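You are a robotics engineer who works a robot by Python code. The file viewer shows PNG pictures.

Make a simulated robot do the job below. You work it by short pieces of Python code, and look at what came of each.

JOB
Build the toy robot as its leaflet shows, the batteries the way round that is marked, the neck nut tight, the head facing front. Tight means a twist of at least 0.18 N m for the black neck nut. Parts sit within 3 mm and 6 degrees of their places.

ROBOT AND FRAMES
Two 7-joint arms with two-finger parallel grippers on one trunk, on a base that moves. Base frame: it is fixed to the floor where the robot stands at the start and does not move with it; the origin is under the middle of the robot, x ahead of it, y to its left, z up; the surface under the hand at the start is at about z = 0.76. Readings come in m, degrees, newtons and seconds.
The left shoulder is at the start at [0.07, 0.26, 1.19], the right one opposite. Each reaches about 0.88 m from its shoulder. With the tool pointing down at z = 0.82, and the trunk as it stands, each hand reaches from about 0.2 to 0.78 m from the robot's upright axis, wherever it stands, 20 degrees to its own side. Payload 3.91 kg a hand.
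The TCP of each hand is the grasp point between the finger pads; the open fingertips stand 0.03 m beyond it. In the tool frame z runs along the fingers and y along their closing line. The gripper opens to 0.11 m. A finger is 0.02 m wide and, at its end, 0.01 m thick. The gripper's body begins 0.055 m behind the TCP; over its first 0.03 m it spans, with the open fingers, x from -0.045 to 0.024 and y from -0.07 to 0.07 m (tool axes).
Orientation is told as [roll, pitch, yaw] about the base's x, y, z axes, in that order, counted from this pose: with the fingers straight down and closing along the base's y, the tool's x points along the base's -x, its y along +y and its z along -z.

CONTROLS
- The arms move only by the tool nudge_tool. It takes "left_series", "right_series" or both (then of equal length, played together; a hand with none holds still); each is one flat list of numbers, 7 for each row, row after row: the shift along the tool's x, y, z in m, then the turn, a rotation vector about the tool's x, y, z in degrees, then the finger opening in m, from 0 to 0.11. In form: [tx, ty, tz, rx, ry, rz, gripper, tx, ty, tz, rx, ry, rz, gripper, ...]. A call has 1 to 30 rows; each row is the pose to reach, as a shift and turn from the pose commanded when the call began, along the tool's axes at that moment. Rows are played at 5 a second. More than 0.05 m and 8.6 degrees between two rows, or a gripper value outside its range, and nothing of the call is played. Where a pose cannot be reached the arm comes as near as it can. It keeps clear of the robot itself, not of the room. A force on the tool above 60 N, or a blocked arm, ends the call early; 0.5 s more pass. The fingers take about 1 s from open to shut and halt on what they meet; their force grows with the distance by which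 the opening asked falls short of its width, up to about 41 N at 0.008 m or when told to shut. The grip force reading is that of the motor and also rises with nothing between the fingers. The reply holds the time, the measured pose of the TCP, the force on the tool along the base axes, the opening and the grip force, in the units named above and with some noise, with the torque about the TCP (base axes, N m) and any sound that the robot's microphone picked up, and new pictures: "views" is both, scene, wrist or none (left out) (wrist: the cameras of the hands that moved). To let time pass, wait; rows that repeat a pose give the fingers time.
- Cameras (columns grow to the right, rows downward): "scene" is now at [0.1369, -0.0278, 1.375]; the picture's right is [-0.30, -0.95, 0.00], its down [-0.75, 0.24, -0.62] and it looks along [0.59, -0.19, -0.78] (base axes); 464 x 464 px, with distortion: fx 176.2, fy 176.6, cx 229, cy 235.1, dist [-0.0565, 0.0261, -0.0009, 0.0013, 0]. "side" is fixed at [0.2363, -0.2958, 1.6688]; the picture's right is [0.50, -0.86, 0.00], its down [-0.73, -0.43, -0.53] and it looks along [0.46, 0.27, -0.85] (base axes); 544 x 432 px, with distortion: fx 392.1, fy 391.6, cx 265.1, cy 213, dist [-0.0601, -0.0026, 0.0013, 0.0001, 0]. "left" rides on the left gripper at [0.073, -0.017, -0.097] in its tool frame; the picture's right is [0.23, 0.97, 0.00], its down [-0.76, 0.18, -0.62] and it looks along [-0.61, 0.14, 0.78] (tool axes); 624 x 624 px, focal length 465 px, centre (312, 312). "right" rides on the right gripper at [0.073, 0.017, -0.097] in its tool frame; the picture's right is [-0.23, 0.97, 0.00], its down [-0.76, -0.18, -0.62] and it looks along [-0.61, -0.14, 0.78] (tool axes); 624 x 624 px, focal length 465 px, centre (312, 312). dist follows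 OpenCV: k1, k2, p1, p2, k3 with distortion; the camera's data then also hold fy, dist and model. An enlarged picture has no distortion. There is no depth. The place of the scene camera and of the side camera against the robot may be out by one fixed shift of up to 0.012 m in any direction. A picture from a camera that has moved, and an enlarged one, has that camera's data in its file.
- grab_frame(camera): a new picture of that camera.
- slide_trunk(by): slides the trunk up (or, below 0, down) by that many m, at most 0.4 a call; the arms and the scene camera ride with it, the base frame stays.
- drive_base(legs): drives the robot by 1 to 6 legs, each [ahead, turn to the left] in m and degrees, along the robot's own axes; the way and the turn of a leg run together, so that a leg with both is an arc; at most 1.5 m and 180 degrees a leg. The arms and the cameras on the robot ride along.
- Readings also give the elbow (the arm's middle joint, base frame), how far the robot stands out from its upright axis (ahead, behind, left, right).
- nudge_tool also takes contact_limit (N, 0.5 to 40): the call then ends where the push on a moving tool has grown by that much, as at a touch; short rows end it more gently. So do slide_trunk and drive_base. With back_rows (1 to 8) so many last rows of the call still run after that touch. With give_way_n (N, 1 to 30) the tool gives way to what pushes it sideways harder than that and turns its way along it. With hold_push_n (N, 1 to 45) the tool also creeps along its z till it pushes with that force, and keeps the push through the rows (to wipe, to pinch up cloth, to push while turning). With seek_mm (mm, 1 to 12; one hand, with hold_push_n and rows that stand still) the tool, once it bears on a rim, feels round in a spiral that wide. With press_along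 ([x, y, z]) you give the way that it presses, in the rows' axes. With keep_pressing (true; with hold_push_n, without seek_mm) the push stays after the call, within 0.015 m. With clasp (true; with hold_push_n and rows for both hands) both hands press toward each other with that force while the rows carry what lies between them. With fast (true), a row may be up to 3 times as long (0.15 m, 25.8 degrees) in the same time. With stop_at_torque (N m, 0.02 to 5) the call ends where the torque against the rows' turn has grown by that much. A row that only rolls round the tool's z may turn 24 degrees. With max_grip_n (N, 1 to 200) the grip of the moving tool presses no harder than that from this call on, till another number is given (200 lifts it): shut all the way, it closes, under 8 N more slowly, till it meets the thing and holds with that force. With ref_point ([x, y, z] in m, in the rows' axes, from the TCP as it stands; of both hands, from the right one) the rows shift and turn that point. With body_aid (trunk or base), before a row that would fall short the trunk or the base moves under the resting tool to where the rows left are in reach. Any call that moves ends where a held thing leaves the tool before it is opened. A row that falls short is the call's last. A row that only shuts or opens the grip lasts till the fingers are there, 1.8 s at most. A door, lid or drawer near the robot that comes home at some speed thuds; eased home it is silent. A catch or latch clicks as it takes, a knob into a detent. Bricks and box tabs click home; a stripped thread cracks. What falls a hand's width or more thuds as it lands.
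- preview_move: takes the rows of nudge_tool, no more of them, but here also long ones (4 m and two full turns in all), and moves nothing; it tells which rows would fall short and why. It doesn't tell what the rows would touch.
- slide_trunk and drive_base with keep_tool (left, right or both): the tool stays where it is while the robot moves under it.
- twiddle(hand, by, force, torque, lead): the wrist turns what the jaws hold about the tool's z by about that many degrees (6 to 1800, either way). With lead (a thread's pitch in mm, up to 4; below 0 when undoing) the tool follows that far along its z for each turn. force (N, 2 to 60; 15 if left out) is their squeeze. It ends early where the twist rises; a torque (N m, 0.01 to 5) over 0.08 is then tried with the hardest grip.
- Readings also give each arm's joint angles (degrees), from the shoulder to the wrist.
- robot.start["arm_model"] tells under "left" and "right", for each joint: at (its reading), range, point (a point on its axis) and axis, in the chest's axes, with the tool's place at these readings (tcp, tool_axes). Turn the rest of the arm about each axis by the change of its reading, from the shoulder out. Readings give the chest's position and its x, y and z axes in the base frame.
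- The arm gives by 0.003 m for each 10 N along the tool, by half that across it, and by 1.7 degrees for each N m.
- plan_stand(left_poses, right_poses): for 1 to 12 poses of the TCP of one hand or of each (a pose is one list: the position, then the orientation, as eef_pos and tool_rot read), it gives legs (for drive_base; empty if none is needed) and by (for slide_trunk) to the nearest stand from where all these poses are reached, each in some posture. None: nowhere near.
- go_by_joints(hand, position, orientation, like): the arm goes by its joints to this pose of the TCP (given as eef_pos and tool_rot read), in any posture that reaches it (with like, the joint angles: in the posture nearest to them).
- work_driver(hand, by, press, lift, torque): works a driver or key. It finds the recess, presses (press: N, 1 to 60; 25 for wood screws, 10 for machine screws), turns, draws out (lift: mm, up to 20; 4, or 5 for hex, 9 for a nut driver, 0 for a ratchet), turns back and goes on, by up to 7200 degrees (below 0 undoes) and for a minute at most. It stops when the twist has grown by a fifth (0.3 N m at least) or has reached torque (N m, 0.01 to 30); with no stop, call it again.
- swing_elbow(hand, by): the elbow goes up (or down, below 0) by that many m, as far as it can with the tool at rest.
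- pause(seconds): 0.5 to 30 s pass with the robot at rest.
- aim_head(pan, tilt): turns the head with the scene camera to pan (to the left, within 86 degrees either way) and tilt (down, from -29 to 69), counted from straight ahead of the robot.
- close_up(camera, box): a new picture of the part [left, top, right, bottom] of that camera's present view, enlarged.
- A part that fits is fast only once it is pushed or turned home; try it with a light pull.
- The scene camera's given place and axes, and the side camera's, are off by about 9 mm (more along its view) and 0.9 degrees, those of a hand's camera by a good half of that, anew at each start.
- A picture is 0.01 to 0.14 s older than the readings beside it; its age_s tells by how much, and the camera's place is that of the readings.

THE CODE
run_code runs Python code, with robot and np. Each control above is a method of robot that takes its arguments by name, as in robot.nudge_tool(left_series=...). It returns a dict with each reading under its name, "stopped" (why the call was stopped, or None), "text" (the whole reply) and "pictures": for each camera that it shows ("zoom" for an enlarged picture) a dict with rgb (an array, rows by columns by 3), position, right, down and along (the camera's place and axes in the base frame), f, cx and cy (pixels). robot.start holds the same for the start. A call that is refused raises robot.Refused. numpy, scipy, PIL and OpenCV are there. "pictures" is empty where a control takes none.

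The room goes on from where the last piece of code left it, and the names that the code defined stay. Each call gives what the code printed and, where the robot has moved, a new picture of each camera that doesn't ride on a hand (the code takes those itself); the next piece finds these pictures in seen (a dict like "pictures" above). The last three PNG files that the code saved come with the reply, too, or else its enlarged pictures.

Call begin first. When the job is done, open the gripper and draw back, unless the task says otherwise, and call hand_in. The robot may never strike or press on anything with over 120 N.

Request:
begin()

```text
The code runs in /workdir/runs/start0.
time_s: 0.0
left_eef_pos: [0.5797, 0.2542, 1.0735]
left_tool_rot: [0.0, 0.0, 0.0]
left_ft_force: [-0.5, 0.6, 0.2]
left_moment: [0.04, -0.01, -0.02]
left_grip_width: 0.1098
left_gripper_force: 0.2
left_joint angles: [117.8, 26.0, -112.1, 84.2, -83.6, 25.7, 144.7]
left_elbow: [0.3854, 0.4016, 1.3433]
right_eef_pos: [0.5398, -0.3202, 1.0485]
right_tool_rot: [0.0, 0.0, 0.0]
right_ft_force: [0.5, 0.3, -0.3]
right_moment: [0.0, -0.02, 0.01]
right_grip_width: 0.11
right_gripper_force: 0.1
right_joint angles: [117.3, 38.5, -111.4, 97.0, -83.6, 20.4, 145.7]
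right_elbow: [0.3557, -0.4727, 1.325]
trunk travel left (down, up): [-0.7, 0.24]
robot x, y, heading: [0.0037, -0.001, -0.0]
stands out: [0.633, 0.284, 0.481, 0.552]
chest position: [0.0007, 0.0007, 1.1894]
chest axes: [[1.0, 0.0, -0.0002], [0.0, 1.0, 0.0], [0.0002, 0.0, 1.0]]
head pan, tilt: [-17.7, 51.6]
at 0 s; pictures: scene, side
```

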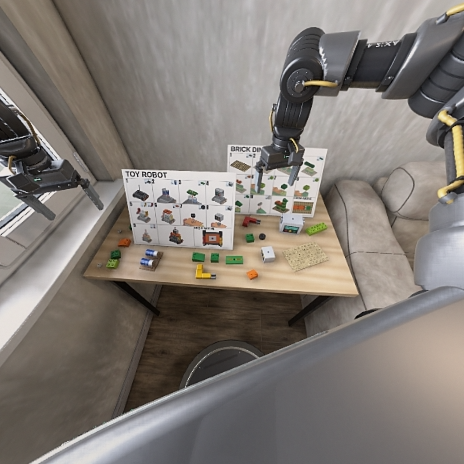

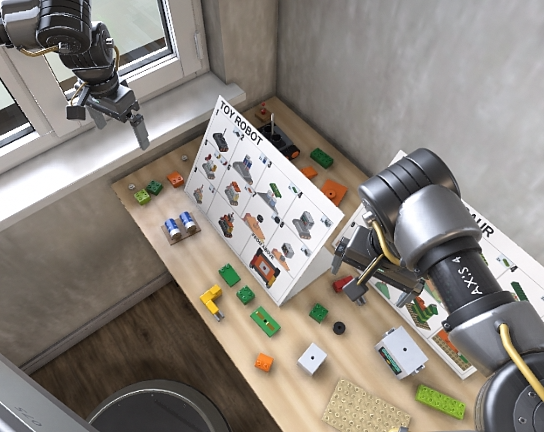

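```python
from PIL import Image
import cv2
def save(p,name,scale=1):
    im=Image.fromarray(np.asarray(p['rgb'] if isinstance(p,dict) else p).astype(np.uint8))
    if scale!=1: im=im.resize((int(im.width*scale),int(im.height*scale)),Image.LANCZOS)
    im.save(name)
r=robot.close_up(camera='scene',box=[115,160,245,260])
print(r['text'])
save(r['pictures']['zoom'],'a.png')
print({k:v for k,v in r['pictures']['zoom'].items() if k!='rgb'}, r['pictures']['zoom']['rgb'].shape)
print(robot.start.keys())
print(robot.start['arm_model'])
```

```text
3.48 times; it has an f, cx and cy of its own
{'position': array([ 0.1369, -0.0278,  1.375 ]), 'right': array([-0.3046, -0.9525,  0.    ]), 'down': array([-0.7461,  0.2386, -0.6216]), 'along': array([ 0.592 , -0.1894, -0.7834]), 'f': 613.2, 'cx': 407.8, 'cy': 321.3, 'age_s': 0.036} (464, 464, 3)
dict_keys(['stopped', 'text', 'time_s', 'left_eef_pos', 'left_tool_rot', 'left_ft_force', 'left_moment', 'left_grip_width', 'left_gripper_force', 'left_joint angles', 'left_elbow', 'right_eef_pos', 'right_tool_rot', 'right_ft_force', 'right_moment', 'right_grip_width', 'right_gripper_force', 'right_joint angles', 'right_elbow', 'trunk travel left (down, up)', 'robot x, y, heading', 'stands out', 'chest position', 'chest axes', 'head pan, tilt', 'pictures', 'arm_model'])
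{'left': {'at': [117.83, 26.02, -112.12, 84.2, -83.65, 25.66, 144.74], 'range': [[-66.0, 170.0], [-23.0, 147.0], [-147.0, 147.0], [2.0, 144.0], [-84.0, 84.0], [-115.0, 115.0], [-172.0, 172.0]], 'point': [[0.0698, 0.1878, 0.0001], [0.0698, 0.2602, 0.0001], [0.16, 0.31, 0.0477], [0.387, 0.4004, 0.1545], [0.5521, 0.2346, 0.1447], [0.5794, 0.254, 0.0748], [0.5794, 0.254, 0.0198]], 'axis': [[0.0, -1.0, 0.0], [-0.4671, 0.0, 0.8842], [-0.7946, -0.4387, -0.4197], [0.2867, 0.3383, -0.8963], [-0.7364, -0.5207, -0.432], [-0.5774, 0.8165, 0.0001], [0.0009, 0.0005, 1.0]], 'slides': [False, False, False, False, False, False, False], 'tcp': [0.5792, 0.2539, -0.1152], 'tool_axes': [[-1.0, 0.0, 0.0009], [0.0, 1.0, -0.0005], [-0.0009, -0.0005, -1.0]]}, 'right': {'at': [117.28, 38.52, -111.43, 97.03, -83.65, 20.39, 145.68], 'range': [[-66.0, 170.0], [-23.0, 147.0], [-147.0, 147.0], [2.0, 144.0], [-84.0, 84.0], [-115.0, 115.0], [-172.0, 172.0]], 'point': [[0.0698, -0.1877, 0.0001], [0.0698, -0.2601, 0.0001], [0.1487, -0.3308, 0.0408], [0.354, -0.4731, 0.134], [0.5155, -0.3041, 0.1211], [0.5379, -0.3193, 0.0484], [0.538, -0.3193, -0.0066]], 'axis': [[0.0, -1.0, 0.0], [0.4586, 0.0, -0.8887], [0.6953, -0.6227, 0.3588], [-0.2246, 0.286, 0.9315], [0.7737, -0.5289, 0.3489], [0.564, 0.8258, 0.0012], [0.0011, 0.0007, -1.0]], 'slides': [False, False, False, False, False, False, False], 'tcp': [0.5381, -0.3192, -0.1416], 'tool_axes': [[-1.0, 0.0002, -0.0011], [0.0002, 1.0, 0.0007], [0.0011, 0.0007, -1.0]]}}
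at 0 s; pictures: a.png
```

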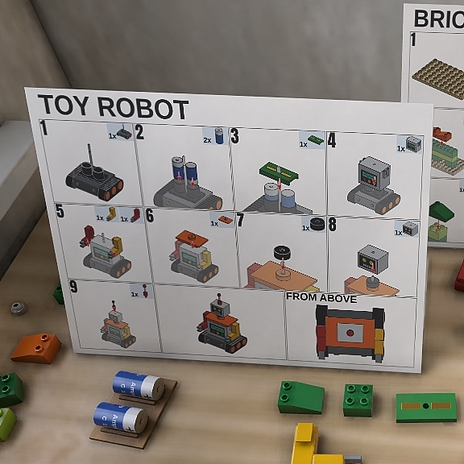

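```python
def zoom(cam,box,name=None,scale=1):
    r=robot.close_up(camera=cam,box=list(box))
    p=r['pictures']['zoom']
    if name: save(p,name,scale)
    return p
a=zoom('scene',[122,176,182,226],'a.png',2)
b=zoom('scene',[178,176,238,226],'b.png',2)
c=zoom('scene',[122,208,238,254],'c.png',2)
```

```text
at 0 s; pictures: a.png, b.png, c.png
```

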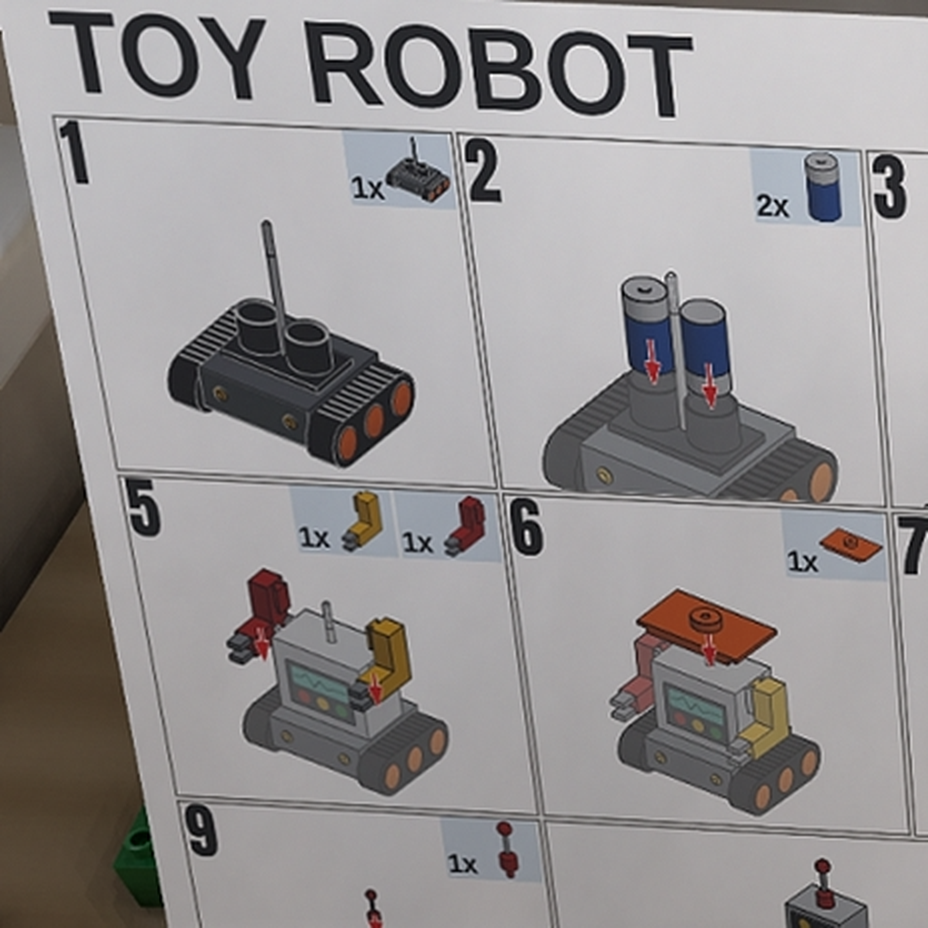

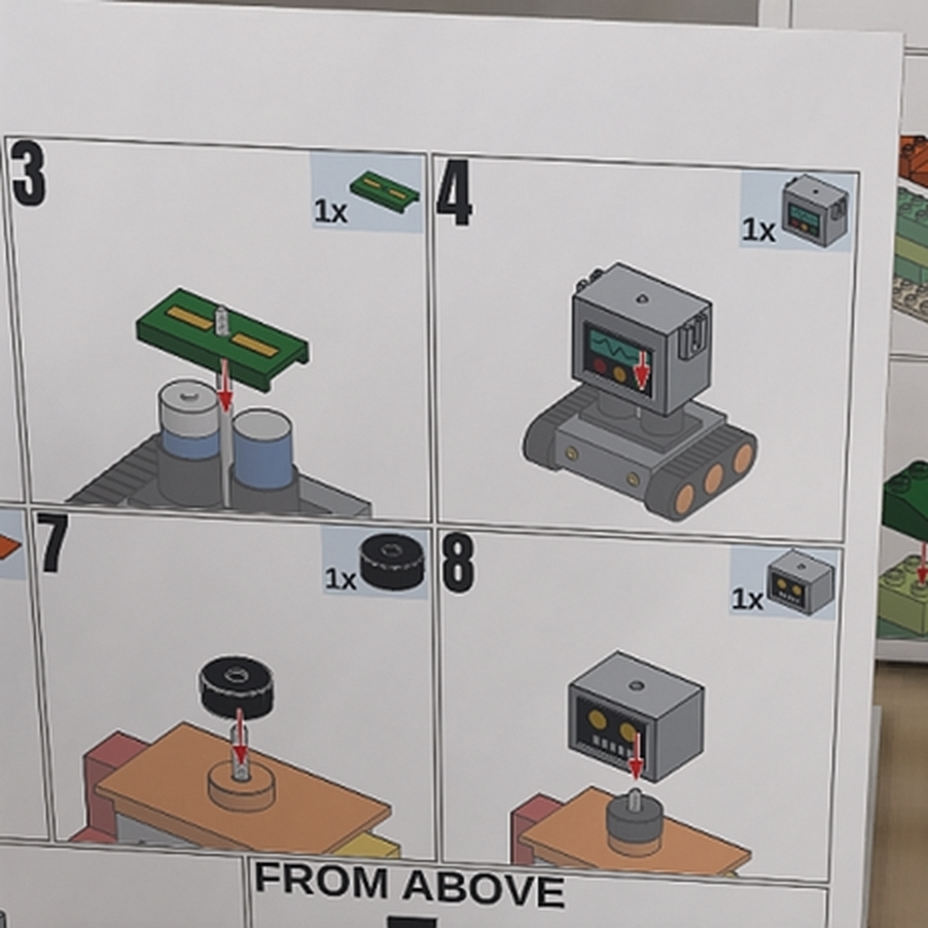

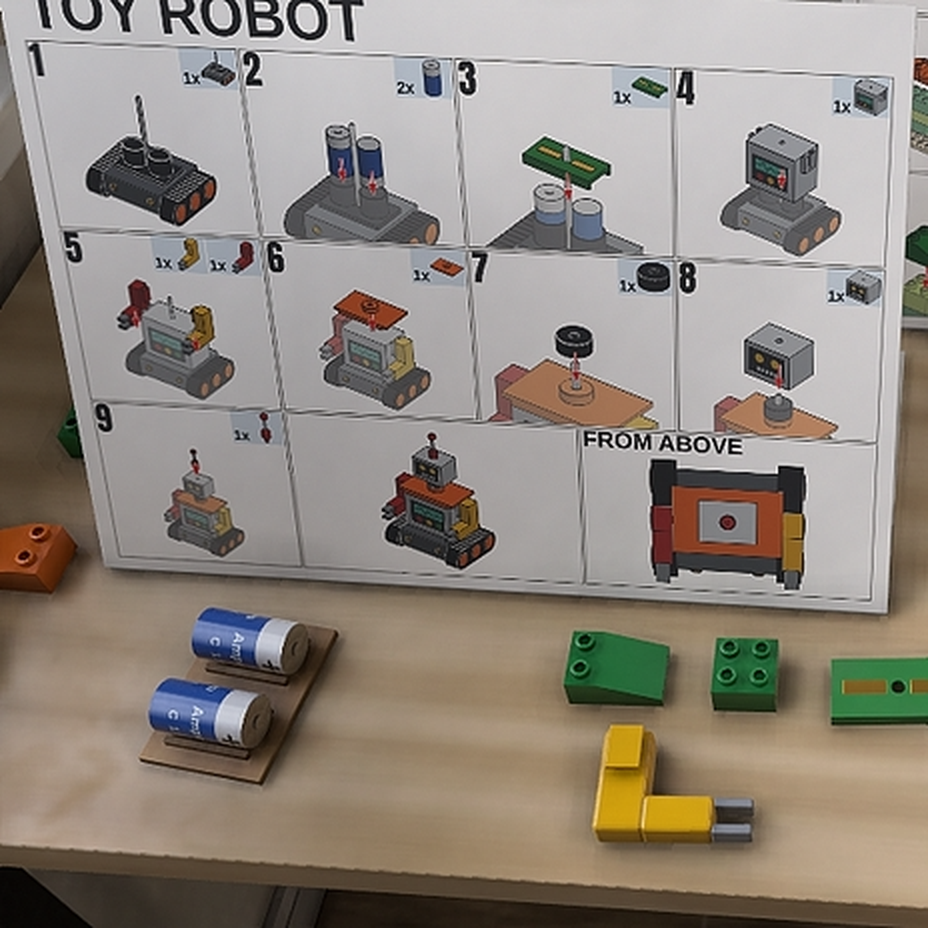

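```python
a=zoom('scene',[135,222,235,254],'a.png',2)
b=zoom('side',[230,85,370,225],'b.png',2)
c=zoom('side',[190,250,440,432],'c.png',2)
```

```text
at 0 s; pictures: a.png, b.png, c.png
```

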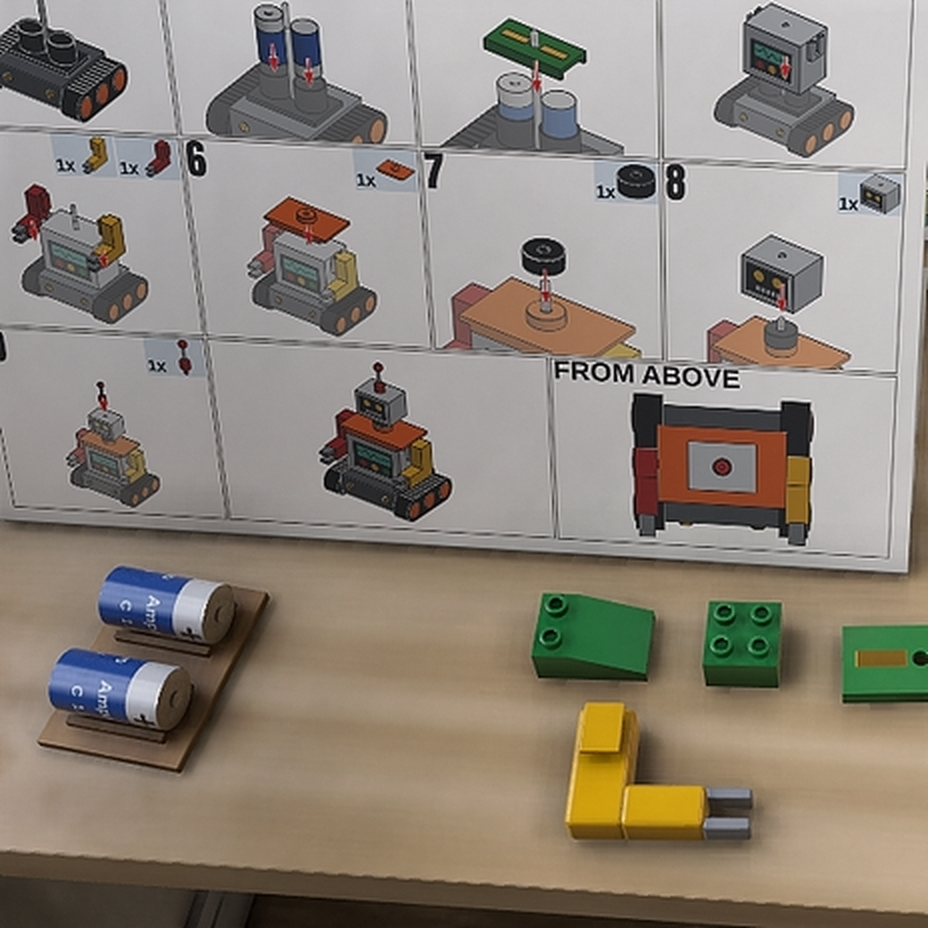

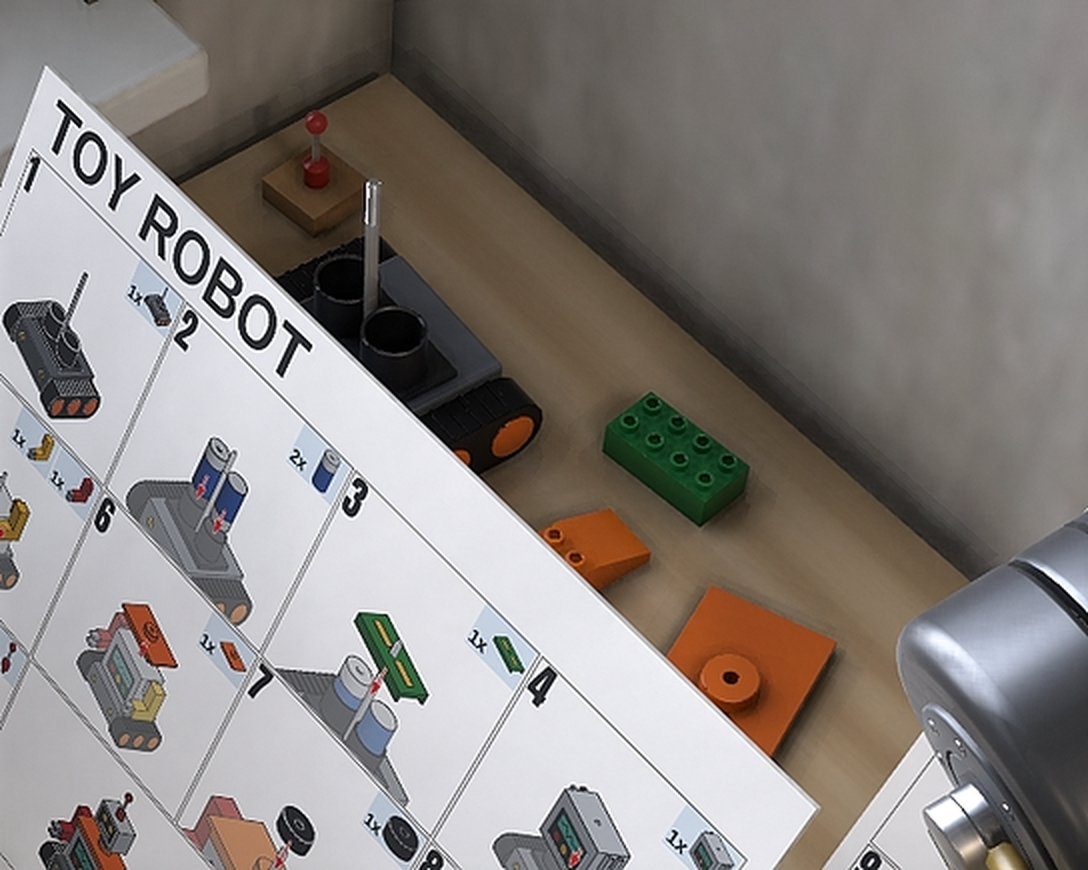

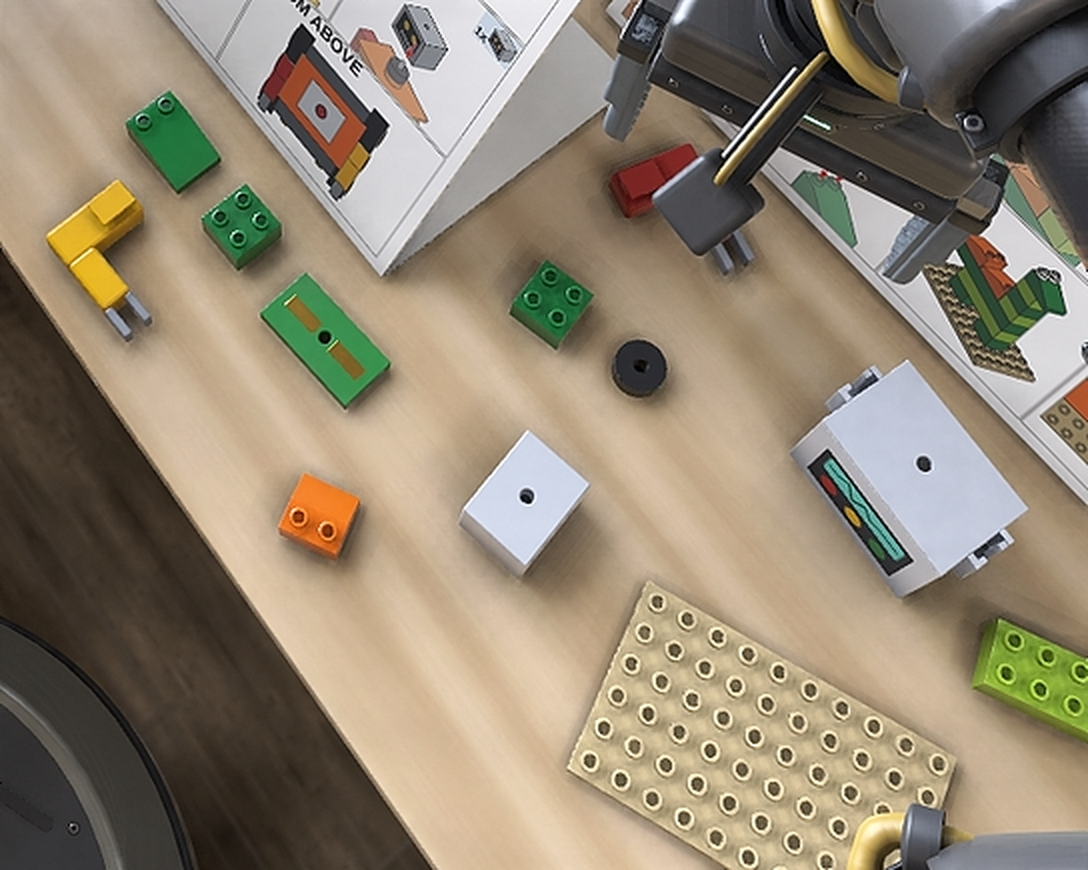

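```python
from scipy.spatial.transform import Rotation as Rot
np.set_printoptions(precision=4,suppress=True,linewidth=160)
def ray(p,u,v):
    f=p['f']; fy=p.get('fy',f)
    if p.get('dist') is not None and np.any(p['dist']):
        K=np.array([[f,0,p['cx']],[0,fy,p['cy']],[0,0,1.]])
        xy=cv2.undistortPoints(np.array([[[u,v]]],float),K,np.array(p['dist'],float))[0,0]
    else: xy=[(u-p['cx'])/f,(v-p['cy'])/fy]
    d=np.array(p['right'])*xy[0]+np.array(p['down'])*xy[1]+np.array(p['along'])
    return np.array(p['position']),d/np.linalg.norm(d)
def onz(p,u,v,z):
    o,d=ray(p,u,v); return o+d*(z-o[2])/d[2]
def proj(p,X):
    X=np.atleast_2d(X)-np.array(p['position'])
    c=np.stack([X@p['right'],X@p['down'],X@p['along']],1)
    f=p['f']; fy=p.get('fy',f)
    if p.get('dist') is not None and np.any(p['dist']):
        K=np.array([[f,0,p['cx']],[0,fy,p['cy']],[0,0,1.]])
        return cv2.projectPoints(c,np.zeros(3),np.zeros(3),K,np.array(p['dist'],float))[0][:,0]
    return np.stack([p['cx']+f*c[:,0]/c[:,2],p['cy']+fy*c[:,1]/c[:,2]],1)
def tri(obs):
    A=np.zeros((3,3));B=np.zeros(3);rs=[]
    for p,u,v in obs:
        o,d=ray(p,u,v);M=np.eye(3)-np.outer(d,d);A+=M;B+=M@o;rs.append((o,M))
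    X=np.linalg.solve(A,B)
    return X,[float(np.linalg.norm(M@(X-o))) for o,M in rs]
S0=robot.start['pictures']
print({k:v for k,v in S0['side'].items() if k!='rgb'})
sd=S0['side']; sc=S0['scene']
for n,u,v in [('bat1',173,228),('bat2',187,220),('yellow',210,300),('board',265,321),('head',312,357),('nut',339,328),('torso',402,352),('red',342,285),('orange plate',333,191),('chassis',281,140),('ant',263,113),('leaf BL',183,192),('leaf BR',279,306),('table FL',111,183),('table BL',277,94),('table F',282,432)]:
    print(n,onz(sd,u,v,0.77))
print(tri([(sd,220,94),(sc,122,170)]),tri([(sd,345,214),(sc,235,173)]))
print(tri([(sd,279,306),(sc,233,250)]),tri([(sd,183,192),(sc,133,243)]))
print(tri([(sd,401,150),(sc,228,145)]))
r=robot.grab_frame(camera='left'); save(r['pictures']['left'],'a.png')
r=robot.grab_frame(camera='right'); save(r['pictures']['right'],'b.png')
print(r['text'])
```

```text
{'position': array([ 0.2363, -0.2958,  1.6688]), 'right': array([ 0.5027, -0.8645,  0.    ]), 'down': array([-0.733 , -0.4262, -0.5302]), 'along': array([ 0.4583,  0.2665, -0.8479]), 'f': 392.1, 'cx': 265.1, 'cy': 213.0, 'fy': 391.6, 'dist': array([-0.0601, -0.0026,  0.0013,  0.0001,  0.    ]), 'model': 'radial', 'age_s': 0.059}
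bat1 [0.559  0.1741 0.77  ]
bat2 [0.5978 0.1565 0.77  ]
yellow [ 0.4447 -0.0228  0.77  ]
board [ 0.467  -0.1614  0.77  ]
head [ 0.4491 -0.2921  0.77  ]
nut [ 0.5379 -0.3168  0.77  ]
torso [ 0.5587 -0.4629  0.77  ]
red [ 0.6374 -0.279   0.77  ]
orange plate [ 0.8811 -0.1414  0.77  ]
chassis [0.9755 0.0776 0.77  ]
ant [1.0491 0.1847 0.77  ]
leaf BL [0.6665 0.2209 0.77  ]
leaf BR [ 0.5146 -0.1719  0.77  ]
table FL [0.5879 0.4204 0.77  ]
table BL [1.1512 0.1899 0.77  ]
table F [ 0.2856 -0.3068  0.77  ]
(array([0.83  , 0.1768, 1.0171]), [8.409574190086128e-05, 8.409574190079656e-05]) (array([ 0.6691, -0.2244,  1.0169]), [0.004216332668150969, 0.00421633266815089])
(array([ 0.5192, -0.1693,  0.7601]), [0.0019015600487966532, 0.001901560048796552]) (array([0.6656, 0.2225, 0.779 ]), [0.006175554297168637, 0.006175554297168532])
(array([ 0.881 , -0.2644,  1.0207]), [0.003935414606891946, 0.003935414606891675])
taken
at 0 s; pictures: a.png, b.png
```

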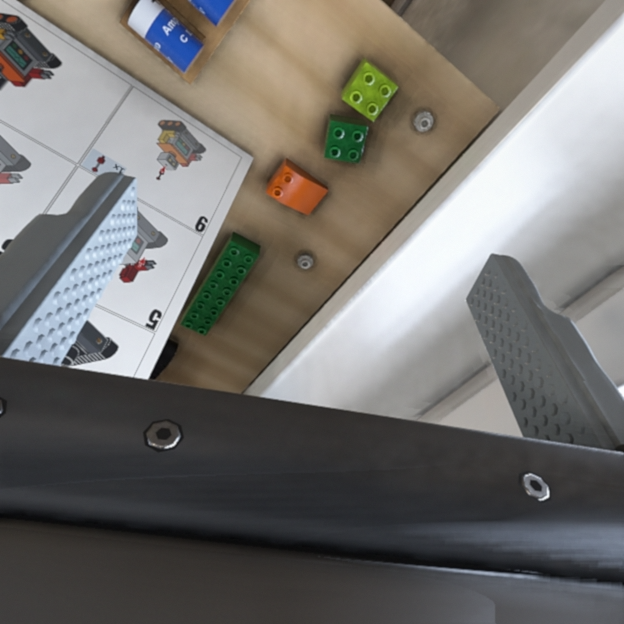

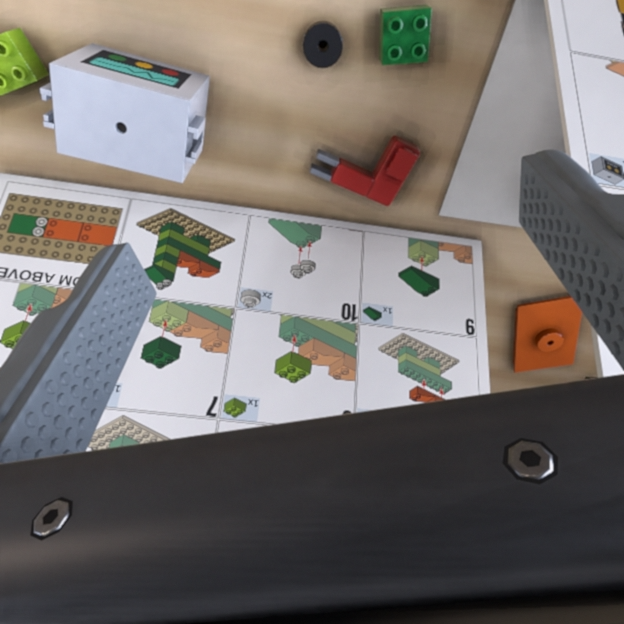

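```python
R0=np.diag([-1.,1,-1])
def Rof(rpy): return Rot.from_euler('xyz',rpy,degrees=True).as_matrix()@R0
def rpyof(R): return Rot.from_matrix(R@R0.T).as_euler('xyz',degrees=True)
ST=dict(robot.start)
def upd(r):
    for k,v in r.items():
        if k not in('pictures',): ST[k]=v
    return r
def pose(h): return np.array(ST[h+'_eef_pos'],float),Rof(ST[h+'_tool_rot'])
ims=[]
for pan,tilt in [(40,45),(-20,69),(-70,45),(-20,40)]:
    r=upd(robot.aim_head(pan=pan,tilt=tilt)); ims.append(r['pictures']['scene'])
save(np.vstack([np.hstack([ims[0]['rgb'],ims[1]['rgb']]),np.hstack([ims[2]['rgb'],ims[3]['rgb']])]),'a.png',1.3)
print(r['text'])
```

```text
time_s: 6.5
left_eef_pos: [0.5797, 0.2542, 1.0735]
left_tool_rot: [0.0, 0.0, 0.0]
left_ft_force: [-0.2, -0.9, 0.0]
left_moment: [0.03, 0.02, -0.03]
left_grip_width: 0.1098
left_gripper_force: 0.1
left_joint angles: [117.8, 26.0, -112.1, 84.2, -83.6, 25.7, 144.7]
left_elbow: [0.3854, 0.4016, 1.3433]
right_eef_pos: [0.5398, -0.3202, 1.0485]
right_tool_rot: [0.0, 0.0, 0.0]
right_ft_force: [-0.6, 0.7, 0.1]
right_moment: [0.0, -0.04, -0.01]
right_grip_width: 0.11
right_gripper_force: 0.1
right_joint angles: [117.3, 38.5, -111.4, 97.0, -83.6, 20.4, 145.7]
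right_elbow: [0.3557, -0.4727, 1.325]
trunk travel left (down, up): [-0.7, 0.24]
robot x, y, heading: [0.0037, -0.001, -0.0]
stands out: [0.633, 0.284, 0.481, 0.552]
chest position: [0.0007, 0.0007, 1.1894]
chest axes: [[1.0, 0.0, -0.0002], [0.0, 1.0, 0.0001], [0.0002, -0.0001, 1.0]]
head pan, tilt: [-20.0, 40.0]
at 7 s; pictures: scene, side, a.png
```

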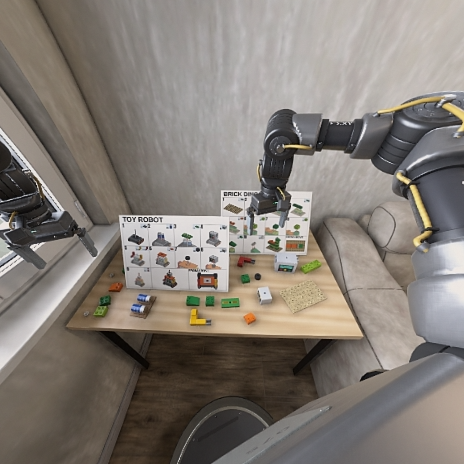

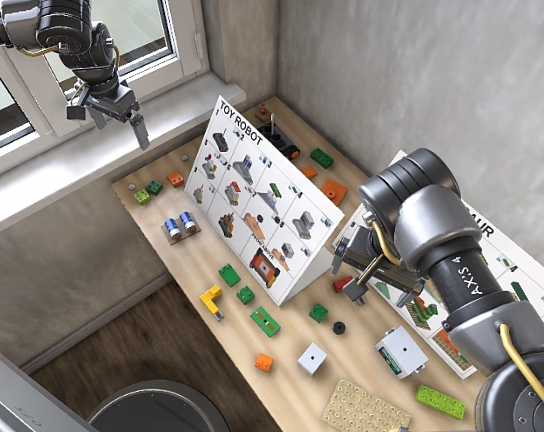

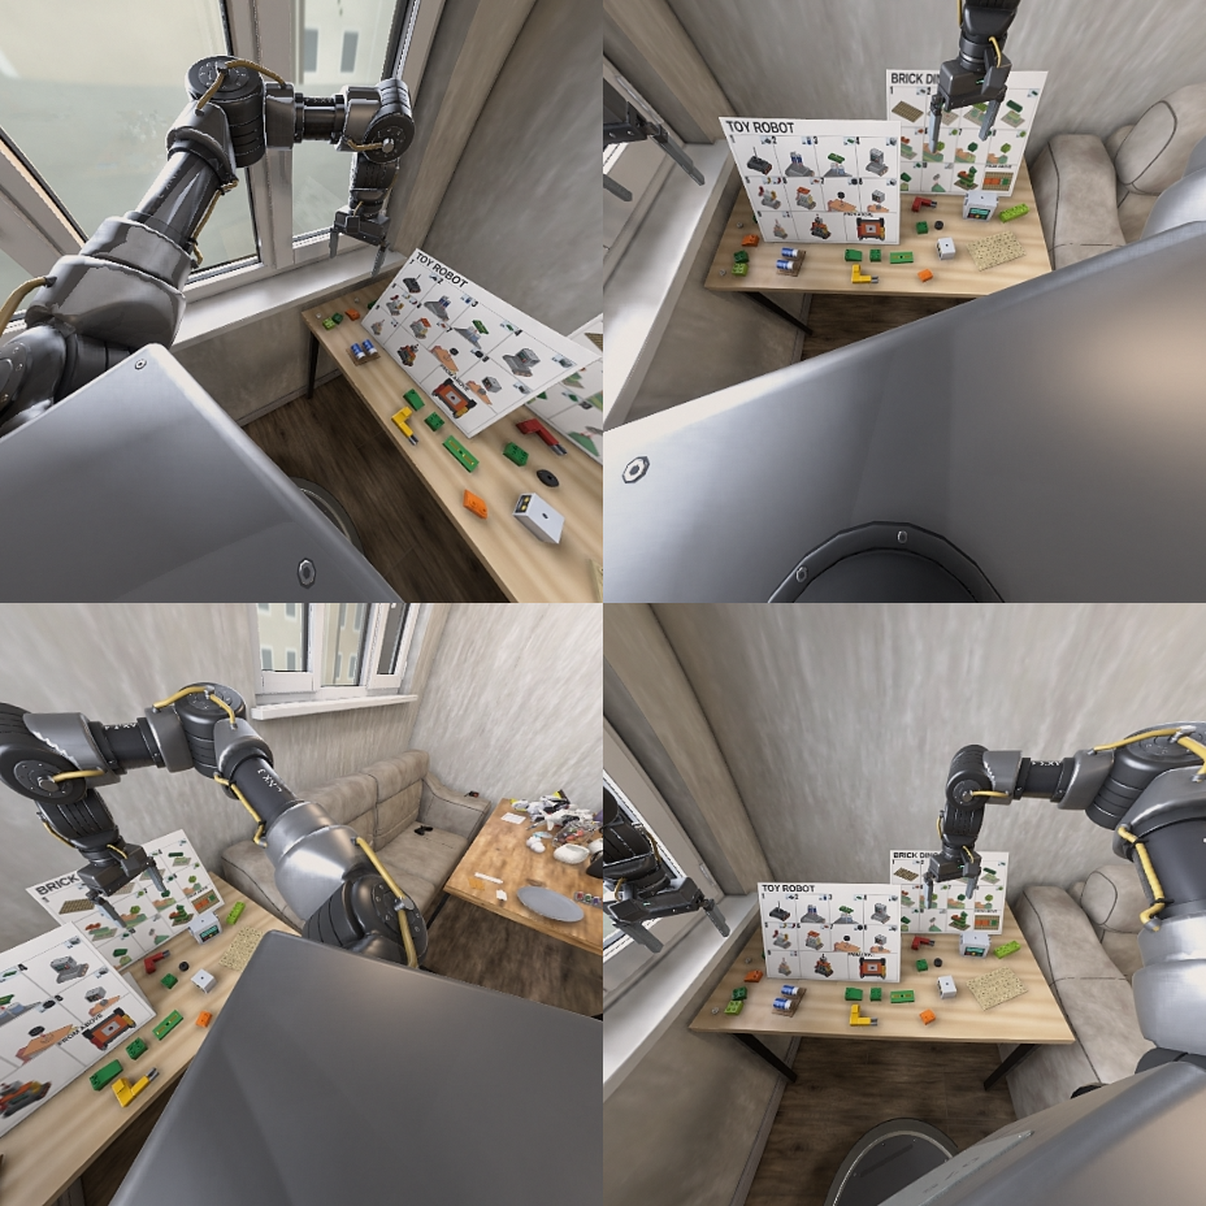

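```python
AM=robot.start['arm_model']
def fk(h,q,chest=None):
    m=AM[h]; T=np.eye(4); pts=[]; axs=[]
    for i in range(7):
        p=np.array(m['point'][i]);a=np.array(m['axis'][i]);a=a/np.linalg.norm(a)
        pts.append(T[:3,:3]@p+T[:3,3]); axs.append(T[:3,:3]@a)
        Rm=Rot.from_rotvec(a*np.radians(q[i]-m['at'][i])).as_matrix()
        M=np.eye(4);M[:3,:3]=Rm;M[:3,3]=p-Rm@p;T=T@M
    tcp=T[:3,:3]@np.array(m['tcp'])+T[:3,3]; Rt=T[:3,:3]@np.array(m['tool_axes']).T
    cp,cR=chest if chest is not None else (np.array(ST['chest position']),np.array(ST['chest axes']).T)
    return cp+cR@tcp,cR@Rt,np.array(pts)@cR.T+cp,np.array(axs)@cR.T
GR={'left':0.11,'right':0.11}
def mkrows(P0,Rr0,wps,step=0.03,astep=6,ease=True):
    # wps: list of (P,R,grip)
    rows=[];Pa,Ra=P0,Rr0
    for P,R,g in wps:
        rv=Rot.from_matrix(Ra.T@R).as_rotvec()
        n=max(np.linalg.norm(P-Pa)/step,np.degrees(np.linalg.norm(rv))/astep)
        n=max(1,int(np.ceil(n-1e-9)))
        for i in range(1,n+1):
            s=i/n
            rows.append((Pa+(P-Pa)*s,Ra@Rot.from_rotvec(rv*s).as_matrix(),g))
        Pa,Ra=P,R
    return rows
def flat(P0,Rr0,rows):
    out=[]
    for P,R,g in rows:
        out+=list(Rr0.T@(P-P0))+list(Rot.from_matrix(Rr0.T@R).as_rotvec(degrees=True))+[g]
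    return [float(x) for x in out]
def brief(h):
    return f"{h} pos {ST[h+'_eef_pos']} rot {ST[h+'_tool_rot']} F {ST[h+'_ft_force']} M {ST[h+'_moment']} w {ST[h+'_grip_width']} gf {ST[h+'_gripper_force']} q {ST[h+'_joint angles']} elb {ST[h+'_elbow']}"
def extra(r):
    std=('time_s','left_','right_','trunk travel','robot x','stands out','chest ','head pan')
    return ' | '.join(l for l in r['text'].split('\n') if not l.startswith(std))
def preview(h,P,R=None):
    P0,Rr0=pose(h); R=Rr0 if R is None else R
    rows=mkrows(P0,Rr0,[(np.array(P,float),R,GR[h])],step=0.05,astep=8)
    if len(rows)>30: rows=rows[-1:]
    return robot.preview_move(**{h+'_series':flat(P0,Rr0,rows)})
def move(h,P=None,R=None,g=None,step=0.03,astep=6,quiet=False,**kw):
    P0,Rr0=pose(h)
    P=P0 if P is None else np.array(P,float); R=Rr0 if R is None else R
    if g is not None: GR[h]=g
    rows=mkrows(P0,Rr0,[(P,R,GR[h])],step,astep)
    Pb,Rb=P0,Rr0
    while rows:
        ch,rows=rows[:30],rows[30:]
        r=upd(getattr(robot,'nudge_tool')(**{h+'_series':flat(Pb,Rb,ch)},**kw))
        Pb,Rb=ch[-1][:2]
        e=extra(r)
        if r['stopped'] or e: print('  >>',r['stopped'],e)
        if r['stopped']: break
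    if not quiet:
        P1,R1=pose(h); print(brief(h),'err',(P1-P)*1000,round(np.degrees(Rot.from_matrix(R1.T@R).magnitude()),2))
    return r
def grab(cam,name=None,scale=1):
    p=robot.grab_frame(camera=cam)['pictures'][cam]
    if name: save(p,name,scale)
    return p
A=np.radians(-22.); U=np.array([np.cos(A),np.sin(A),0]); V=np.array([-np.sin(A),np.cos(A),0]); Z=np.array([0,0,1.])
def T(u,v,z): return U*u+V*v+Z*z
def uv(P): P=np.array(P); return np.stack([P@U,P@V,P@Z],-1)
print(fk('left',ST['left_joint angles']))
print(preview('left',T(0.68,0.40,1.12),Rof([0,0,-22]))['text'])
print(robot.plan_stand(left_poses=[list(T(0.875,0.438,0.88))+[0,0,-22]])['text'])
print(robot.plan_stand(left_poses=[list(T(0.9,0.56,0.82))+[0,0,-22]])['text'])
```

```text
(array([0.5798, 0.2541, 1.0739]), array([[-1.    ,  0.0015, -0.0016],
       [ 0.0015,  1.    , -0.0016],
       [ 0.0016, -0.0016, -1.    ]]), array([[0.0705, 0.1885, 1.1895],
       [0.0705, 0.2609, 1.1895],
       [0.1607, 0.3107, 1.2371],
       [0.3879, 0.401 , 1.3437],
       [0.5529, 0.2351, 1.3338],
       [0.5802, 0.2544, 1.2639],
       [0.5801, 0.2544, 1.2089]]), array([[ 0.    , -1.    , -0.0001],
       [-0.4665, -0.0001,  0.8845],
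       [-0.795 , -0.4383, -0.4192],
       [ 0.2863,  0.3382, -0.8965],
       [-0.7369, -0.5204, -0.4316],
       [-0.5767,  0.817 , -0.0004],
       [ 0.0016,  0.0016,  1.    ]]))
left hand would fall short: row 3, 4, 5 (row 3: joint 3 at its end (1 is at the shoulder); short by 0.022 m and 2.0 degrees; no clear posture reaches the last pose from here; it does with the base 0.1 m ahead and 0.0 to the left and the trunk moved by 0.15; it does with the tool turned by [-11.0, -28.0, 0.0] degrees about the base axes; with body_aid the robot looks for a place from which the rows are in reach)
legs: [[0.0, -11.3], [0.3824, 0.0], [0.0, 11.3]]
by: 0.0
legs: [[0.375, 0.0], [0.0, -15.0]]
by: -0.1
at 7 s; pictures: scene, side
```

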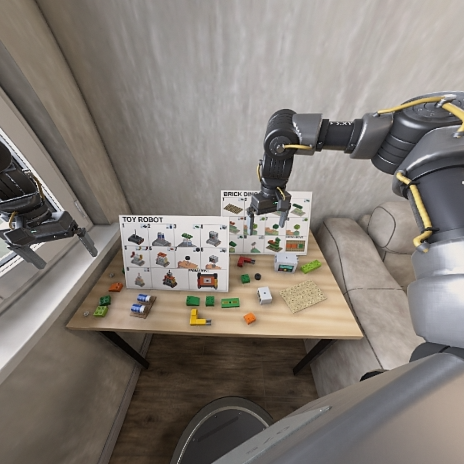

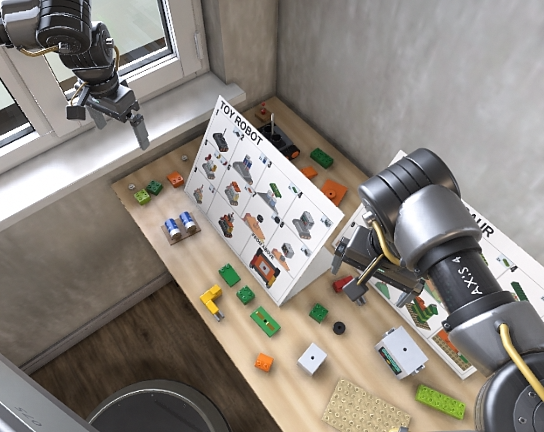

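```python
r=upd(robot.slide_trunk(by=0.12)); print(r['stopped'],ST['chest position'])
r=upd(robot.drive_base(legs=[[0,-22]])); print(r['text'])
r=upd(robot.aim_head(pan=0,tilt=50))
for yaw in (-22+90,-22-90,-22+170,-22-170):
    print(yaw,preview('right',pose('right')[0],Rof([0,0,yaw]))['text'])
```

```text
None [0.0013, -0.0007, 1.3092]
time_s: 10.4
left_eef_pos: [0.6341, 0.0207, 1.1921]
left_tool_rot: [-0.1, 0.0, -21.8]
left_ft_force: [-0.8, 0.1, 0.7]
left_moment: [-0.01, 0.02, -0.01]
left_grip_width: 0.1098
left_gripper_force: 0.2
left_joint angles: [117.9, 26.0, -112.1, 84.2, -83.7, 25.7, 144.7]
left_elbow: [0.5087, 0.2278, 1.4657]
right_eef_pos: [0.381, -0.4964, 1.1691]
right_tool_rot: [-0.1, 0.0, -21.9]
right_ft_force: [0.6, 0.5, 0.2]
right_moment: [-0.06, -0.01, 0.0]
right_grip_width: 0.11
right_gripper_force: 0.1
right_joint angles: [117.3, 38.4, -111.4, 96.9, -83.7, 20.4, 145.6]
right_elbow: [0.1483, -0.5721, 1.4452]
trunk travel left (down, up): [-0.82, 0.12]
robot x, y, heading: [0.0021, 0.0012, -21.9]
stands out: [0.633, 0.284, 0.483, 0.55]
chest position: [0.001, 0.002, 1.3088]
chest axes: [[0.9277, -0.3734, -0.0003], [0.3734, 0.9277, -0.0016], [0.0009, 0.0013, 1.0]]
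head pan, tilt: [-20.0, 40.0]
68 every row is in reach
-112 right hand would fall short: row 4, 5, 6, 7, 8, 9, 10, 11, 12 (row 4: joint 5, 7 at its end (1 is at the shoulder); short by 0.001 m and 3.0 degrees; another posture of the arm reaches the last pose; with body_aid the robot looks for a place from which the rows are in reach)
148 every row is in reach
-192 right hand would fall short: row 4, 5, 6, 7, 8, 9, 10, 11, 12, 13, 14, 15, 16, 17, 18, 19, 20, 21, 22 (row 4: joint 5, 7 at its end (1 is at the shoulder); short by 0.0 m and 4.0 degrees; another posture of the arm reaches the last pose; with body_aid the robot looks for a place from which the rows are in reach)
at 12 s; pictures: scene, side
```

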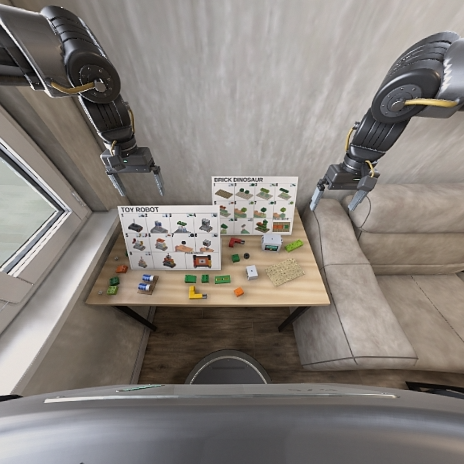

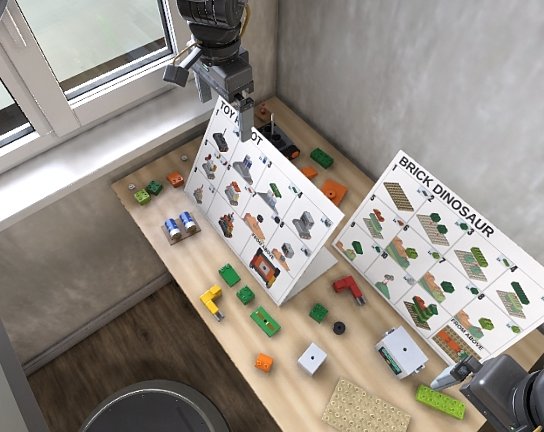

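```python
move('right',T(0.50,-0.33,1.15),Rof([0,0,-22+140]))
pr=grab('right','a.png')
print({k:v for k,v in pr.items() if k!='rgb'})
```

```text
>> None right joints allow a turn about the tool's z of: [160.0, -190.0]
right pos [0.3394, -0.4921, 1.1486] rot [-0.2, 0.0, 118.2] F [-0.8, 0.9, 0.2] M [0.04, -0.01, 0.01] w 0.11 gf 0.1 q [127.4, 40.2, -129.2, 109.6, -68.2, 21.7, 13.8] elb [0.121, -0.5727, 1.4811] err [-0.5718  1.174  -1.4   ] 0.28
{'position': array([ 0.357 , -0.5663,  1.2465]), 'right': array([-0.9659, -0.2587, -0.0014]), 'down': array([-0.2029,  0.7545,  0.6242]), 'along': array([-0.1605,  0.6032, -0.7813]), 'f': 464.6, 'cx': 312.0, 'cy': 312.0, 'age_s': 0.023}
at 17 s; pictures: scene, side, a.png
```

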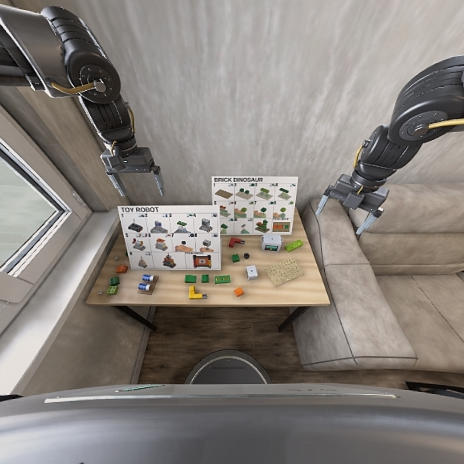

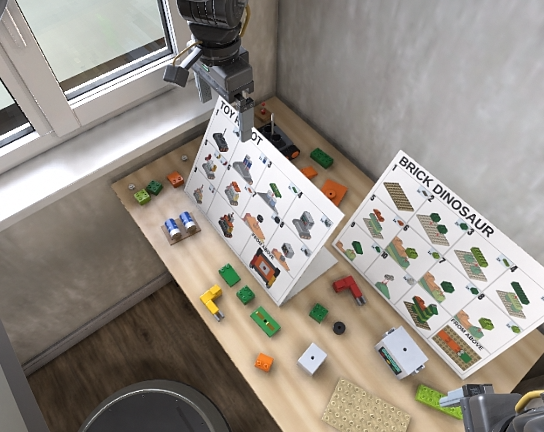

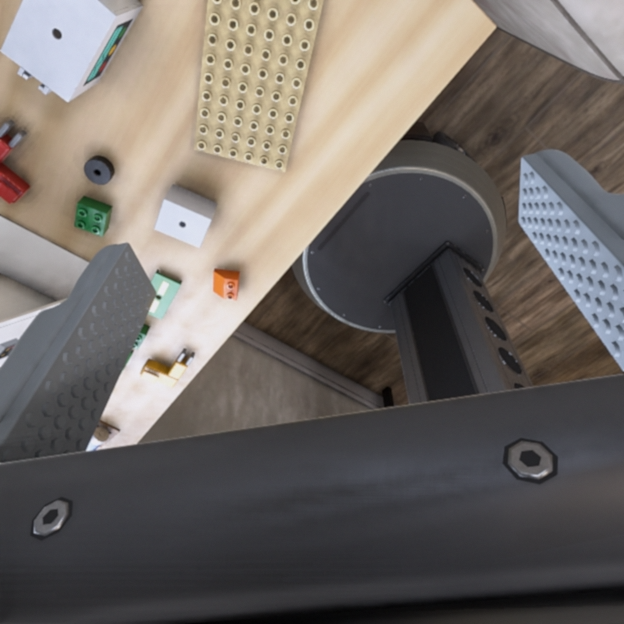

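```python
for u,v in [(388,300),(448,245)]:
    print([uv(onz(pr,u,v,z)) for z in (0.2,0.3)])
Rn=pose('right')[1]@Rot.from_rotvec([0,-45,0],degrees=True).as_matrix()
print(Rn[:,2])
pv=preview('right',T(0.45,-0.33,1.15),Rn);print(pv['text'])
Rn2=pose('right')[1]@Rot.from_rotvec([0,45,0],degrees=True).as_matrix()
print(Rn2[:,2])
```

```text
[array([-0.104 ,  0.1133,  0.2   ]), array([-0.0422,  0.0651,  0.3   ])]
[array([-0.1059, -0.1115,  0.2   ]), array([-0.0439, -0.1382,  0.3   ])]
[-0.332   0.6243 -0.7071]
every row is in reach
[ 0.3363 -0.622  -0.7071]
at 17 s; pictures: scene, side
```

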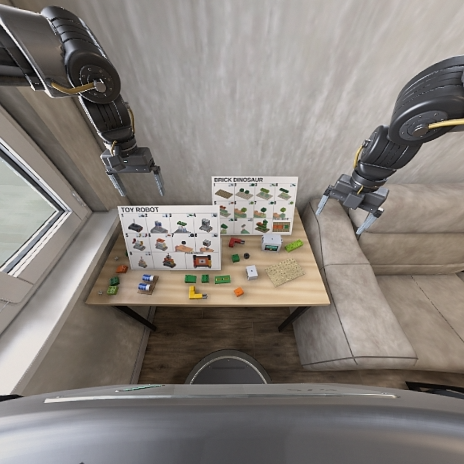

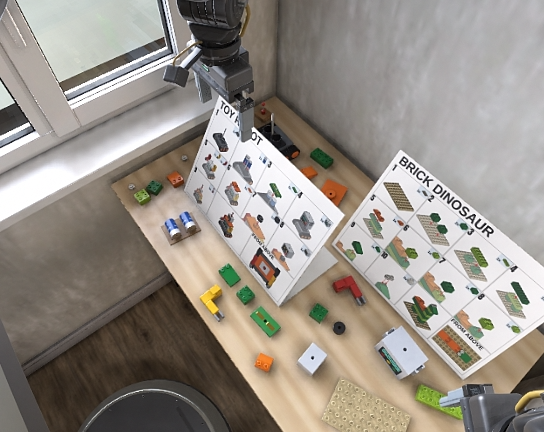

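```python
move('right',T(0.47,-0.30,1.15),Rn)
pr2=grab('right','a.png')
```

```text
>> None right joints allow a turn about the tool's z of: [180.0, -170.0]
right pos [0.3241, -0.4564, 1.1517] rot [-0.3, -45.0, 118.2] F [-0.1, 0.3, 1.0] M [0.01, 0.02, 0.0] w 0.11 gf 0.1 q [116.7, 36.3, -133.3, 85.3, -72.0, 68.1, -9.4] elb [0.1624, -0.5688, 1.4335] err [ 0.7056 -2.1797  1.7   ] 0.21
at 19 s; pictures: scene, side, a.png
```

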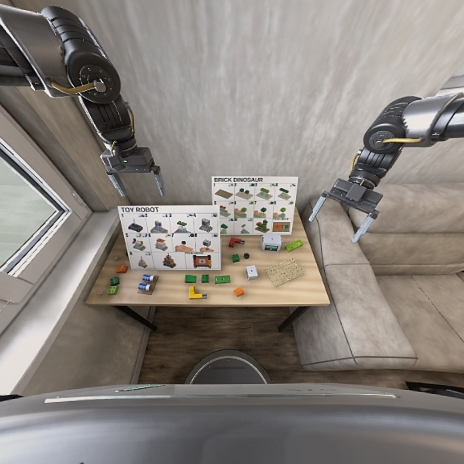

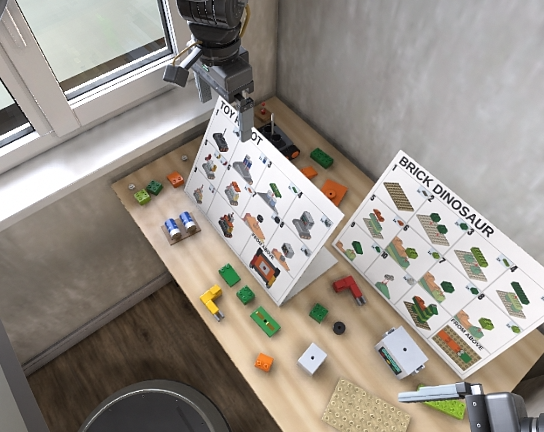

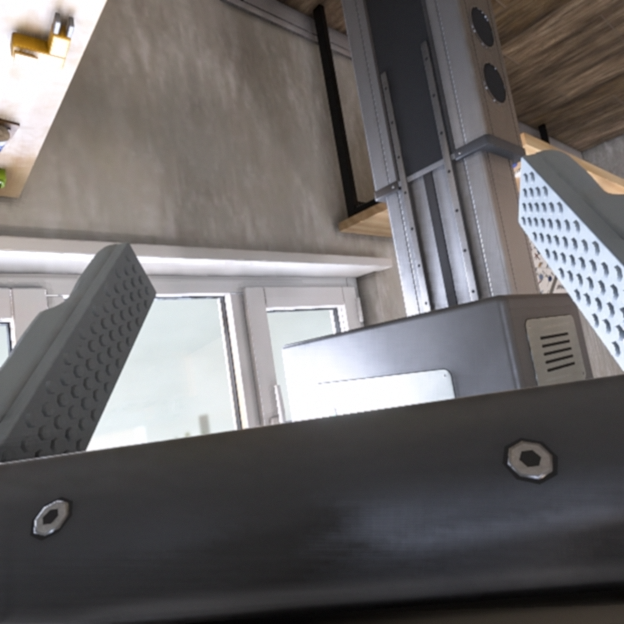

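```python
def extra(r):
    std=('time_s','left_','right_','trunk travel','robot x','stands out','chest ','head pan','left joints allow','right joints allow')
    return ' | '.join(l for l in r['text'].split('\n') if not l.startswith(std))
move('right',T(0.47,-0.28,1.10),Rof([0,0,-22+40]))
r=upd(robot.aim_head(pan=30,tilt=40))
s1=zoom('scene',[120,130,350,360],'a.png',2)
s2=zoom('side',[90,30,310,230],'b.png',2)
```

```text
right pos [0.3302, -0.4352, 1.0994] rot [-0.1, 0.0, 17.8] F [0.3, 0.3, -0.3] M [0.01, 0.01, -0.01] w 0.11 gf 0.0 q [115.5, 39.4, -117.0, 118.3, -72.0, 12.3, 126.5] elb [0.1493, -0.5779, 1.4286] err [-0.6866  0.4766 -0.6   ] 0.22
at 24 s; pictures: scene, side, a.png, b.png
```

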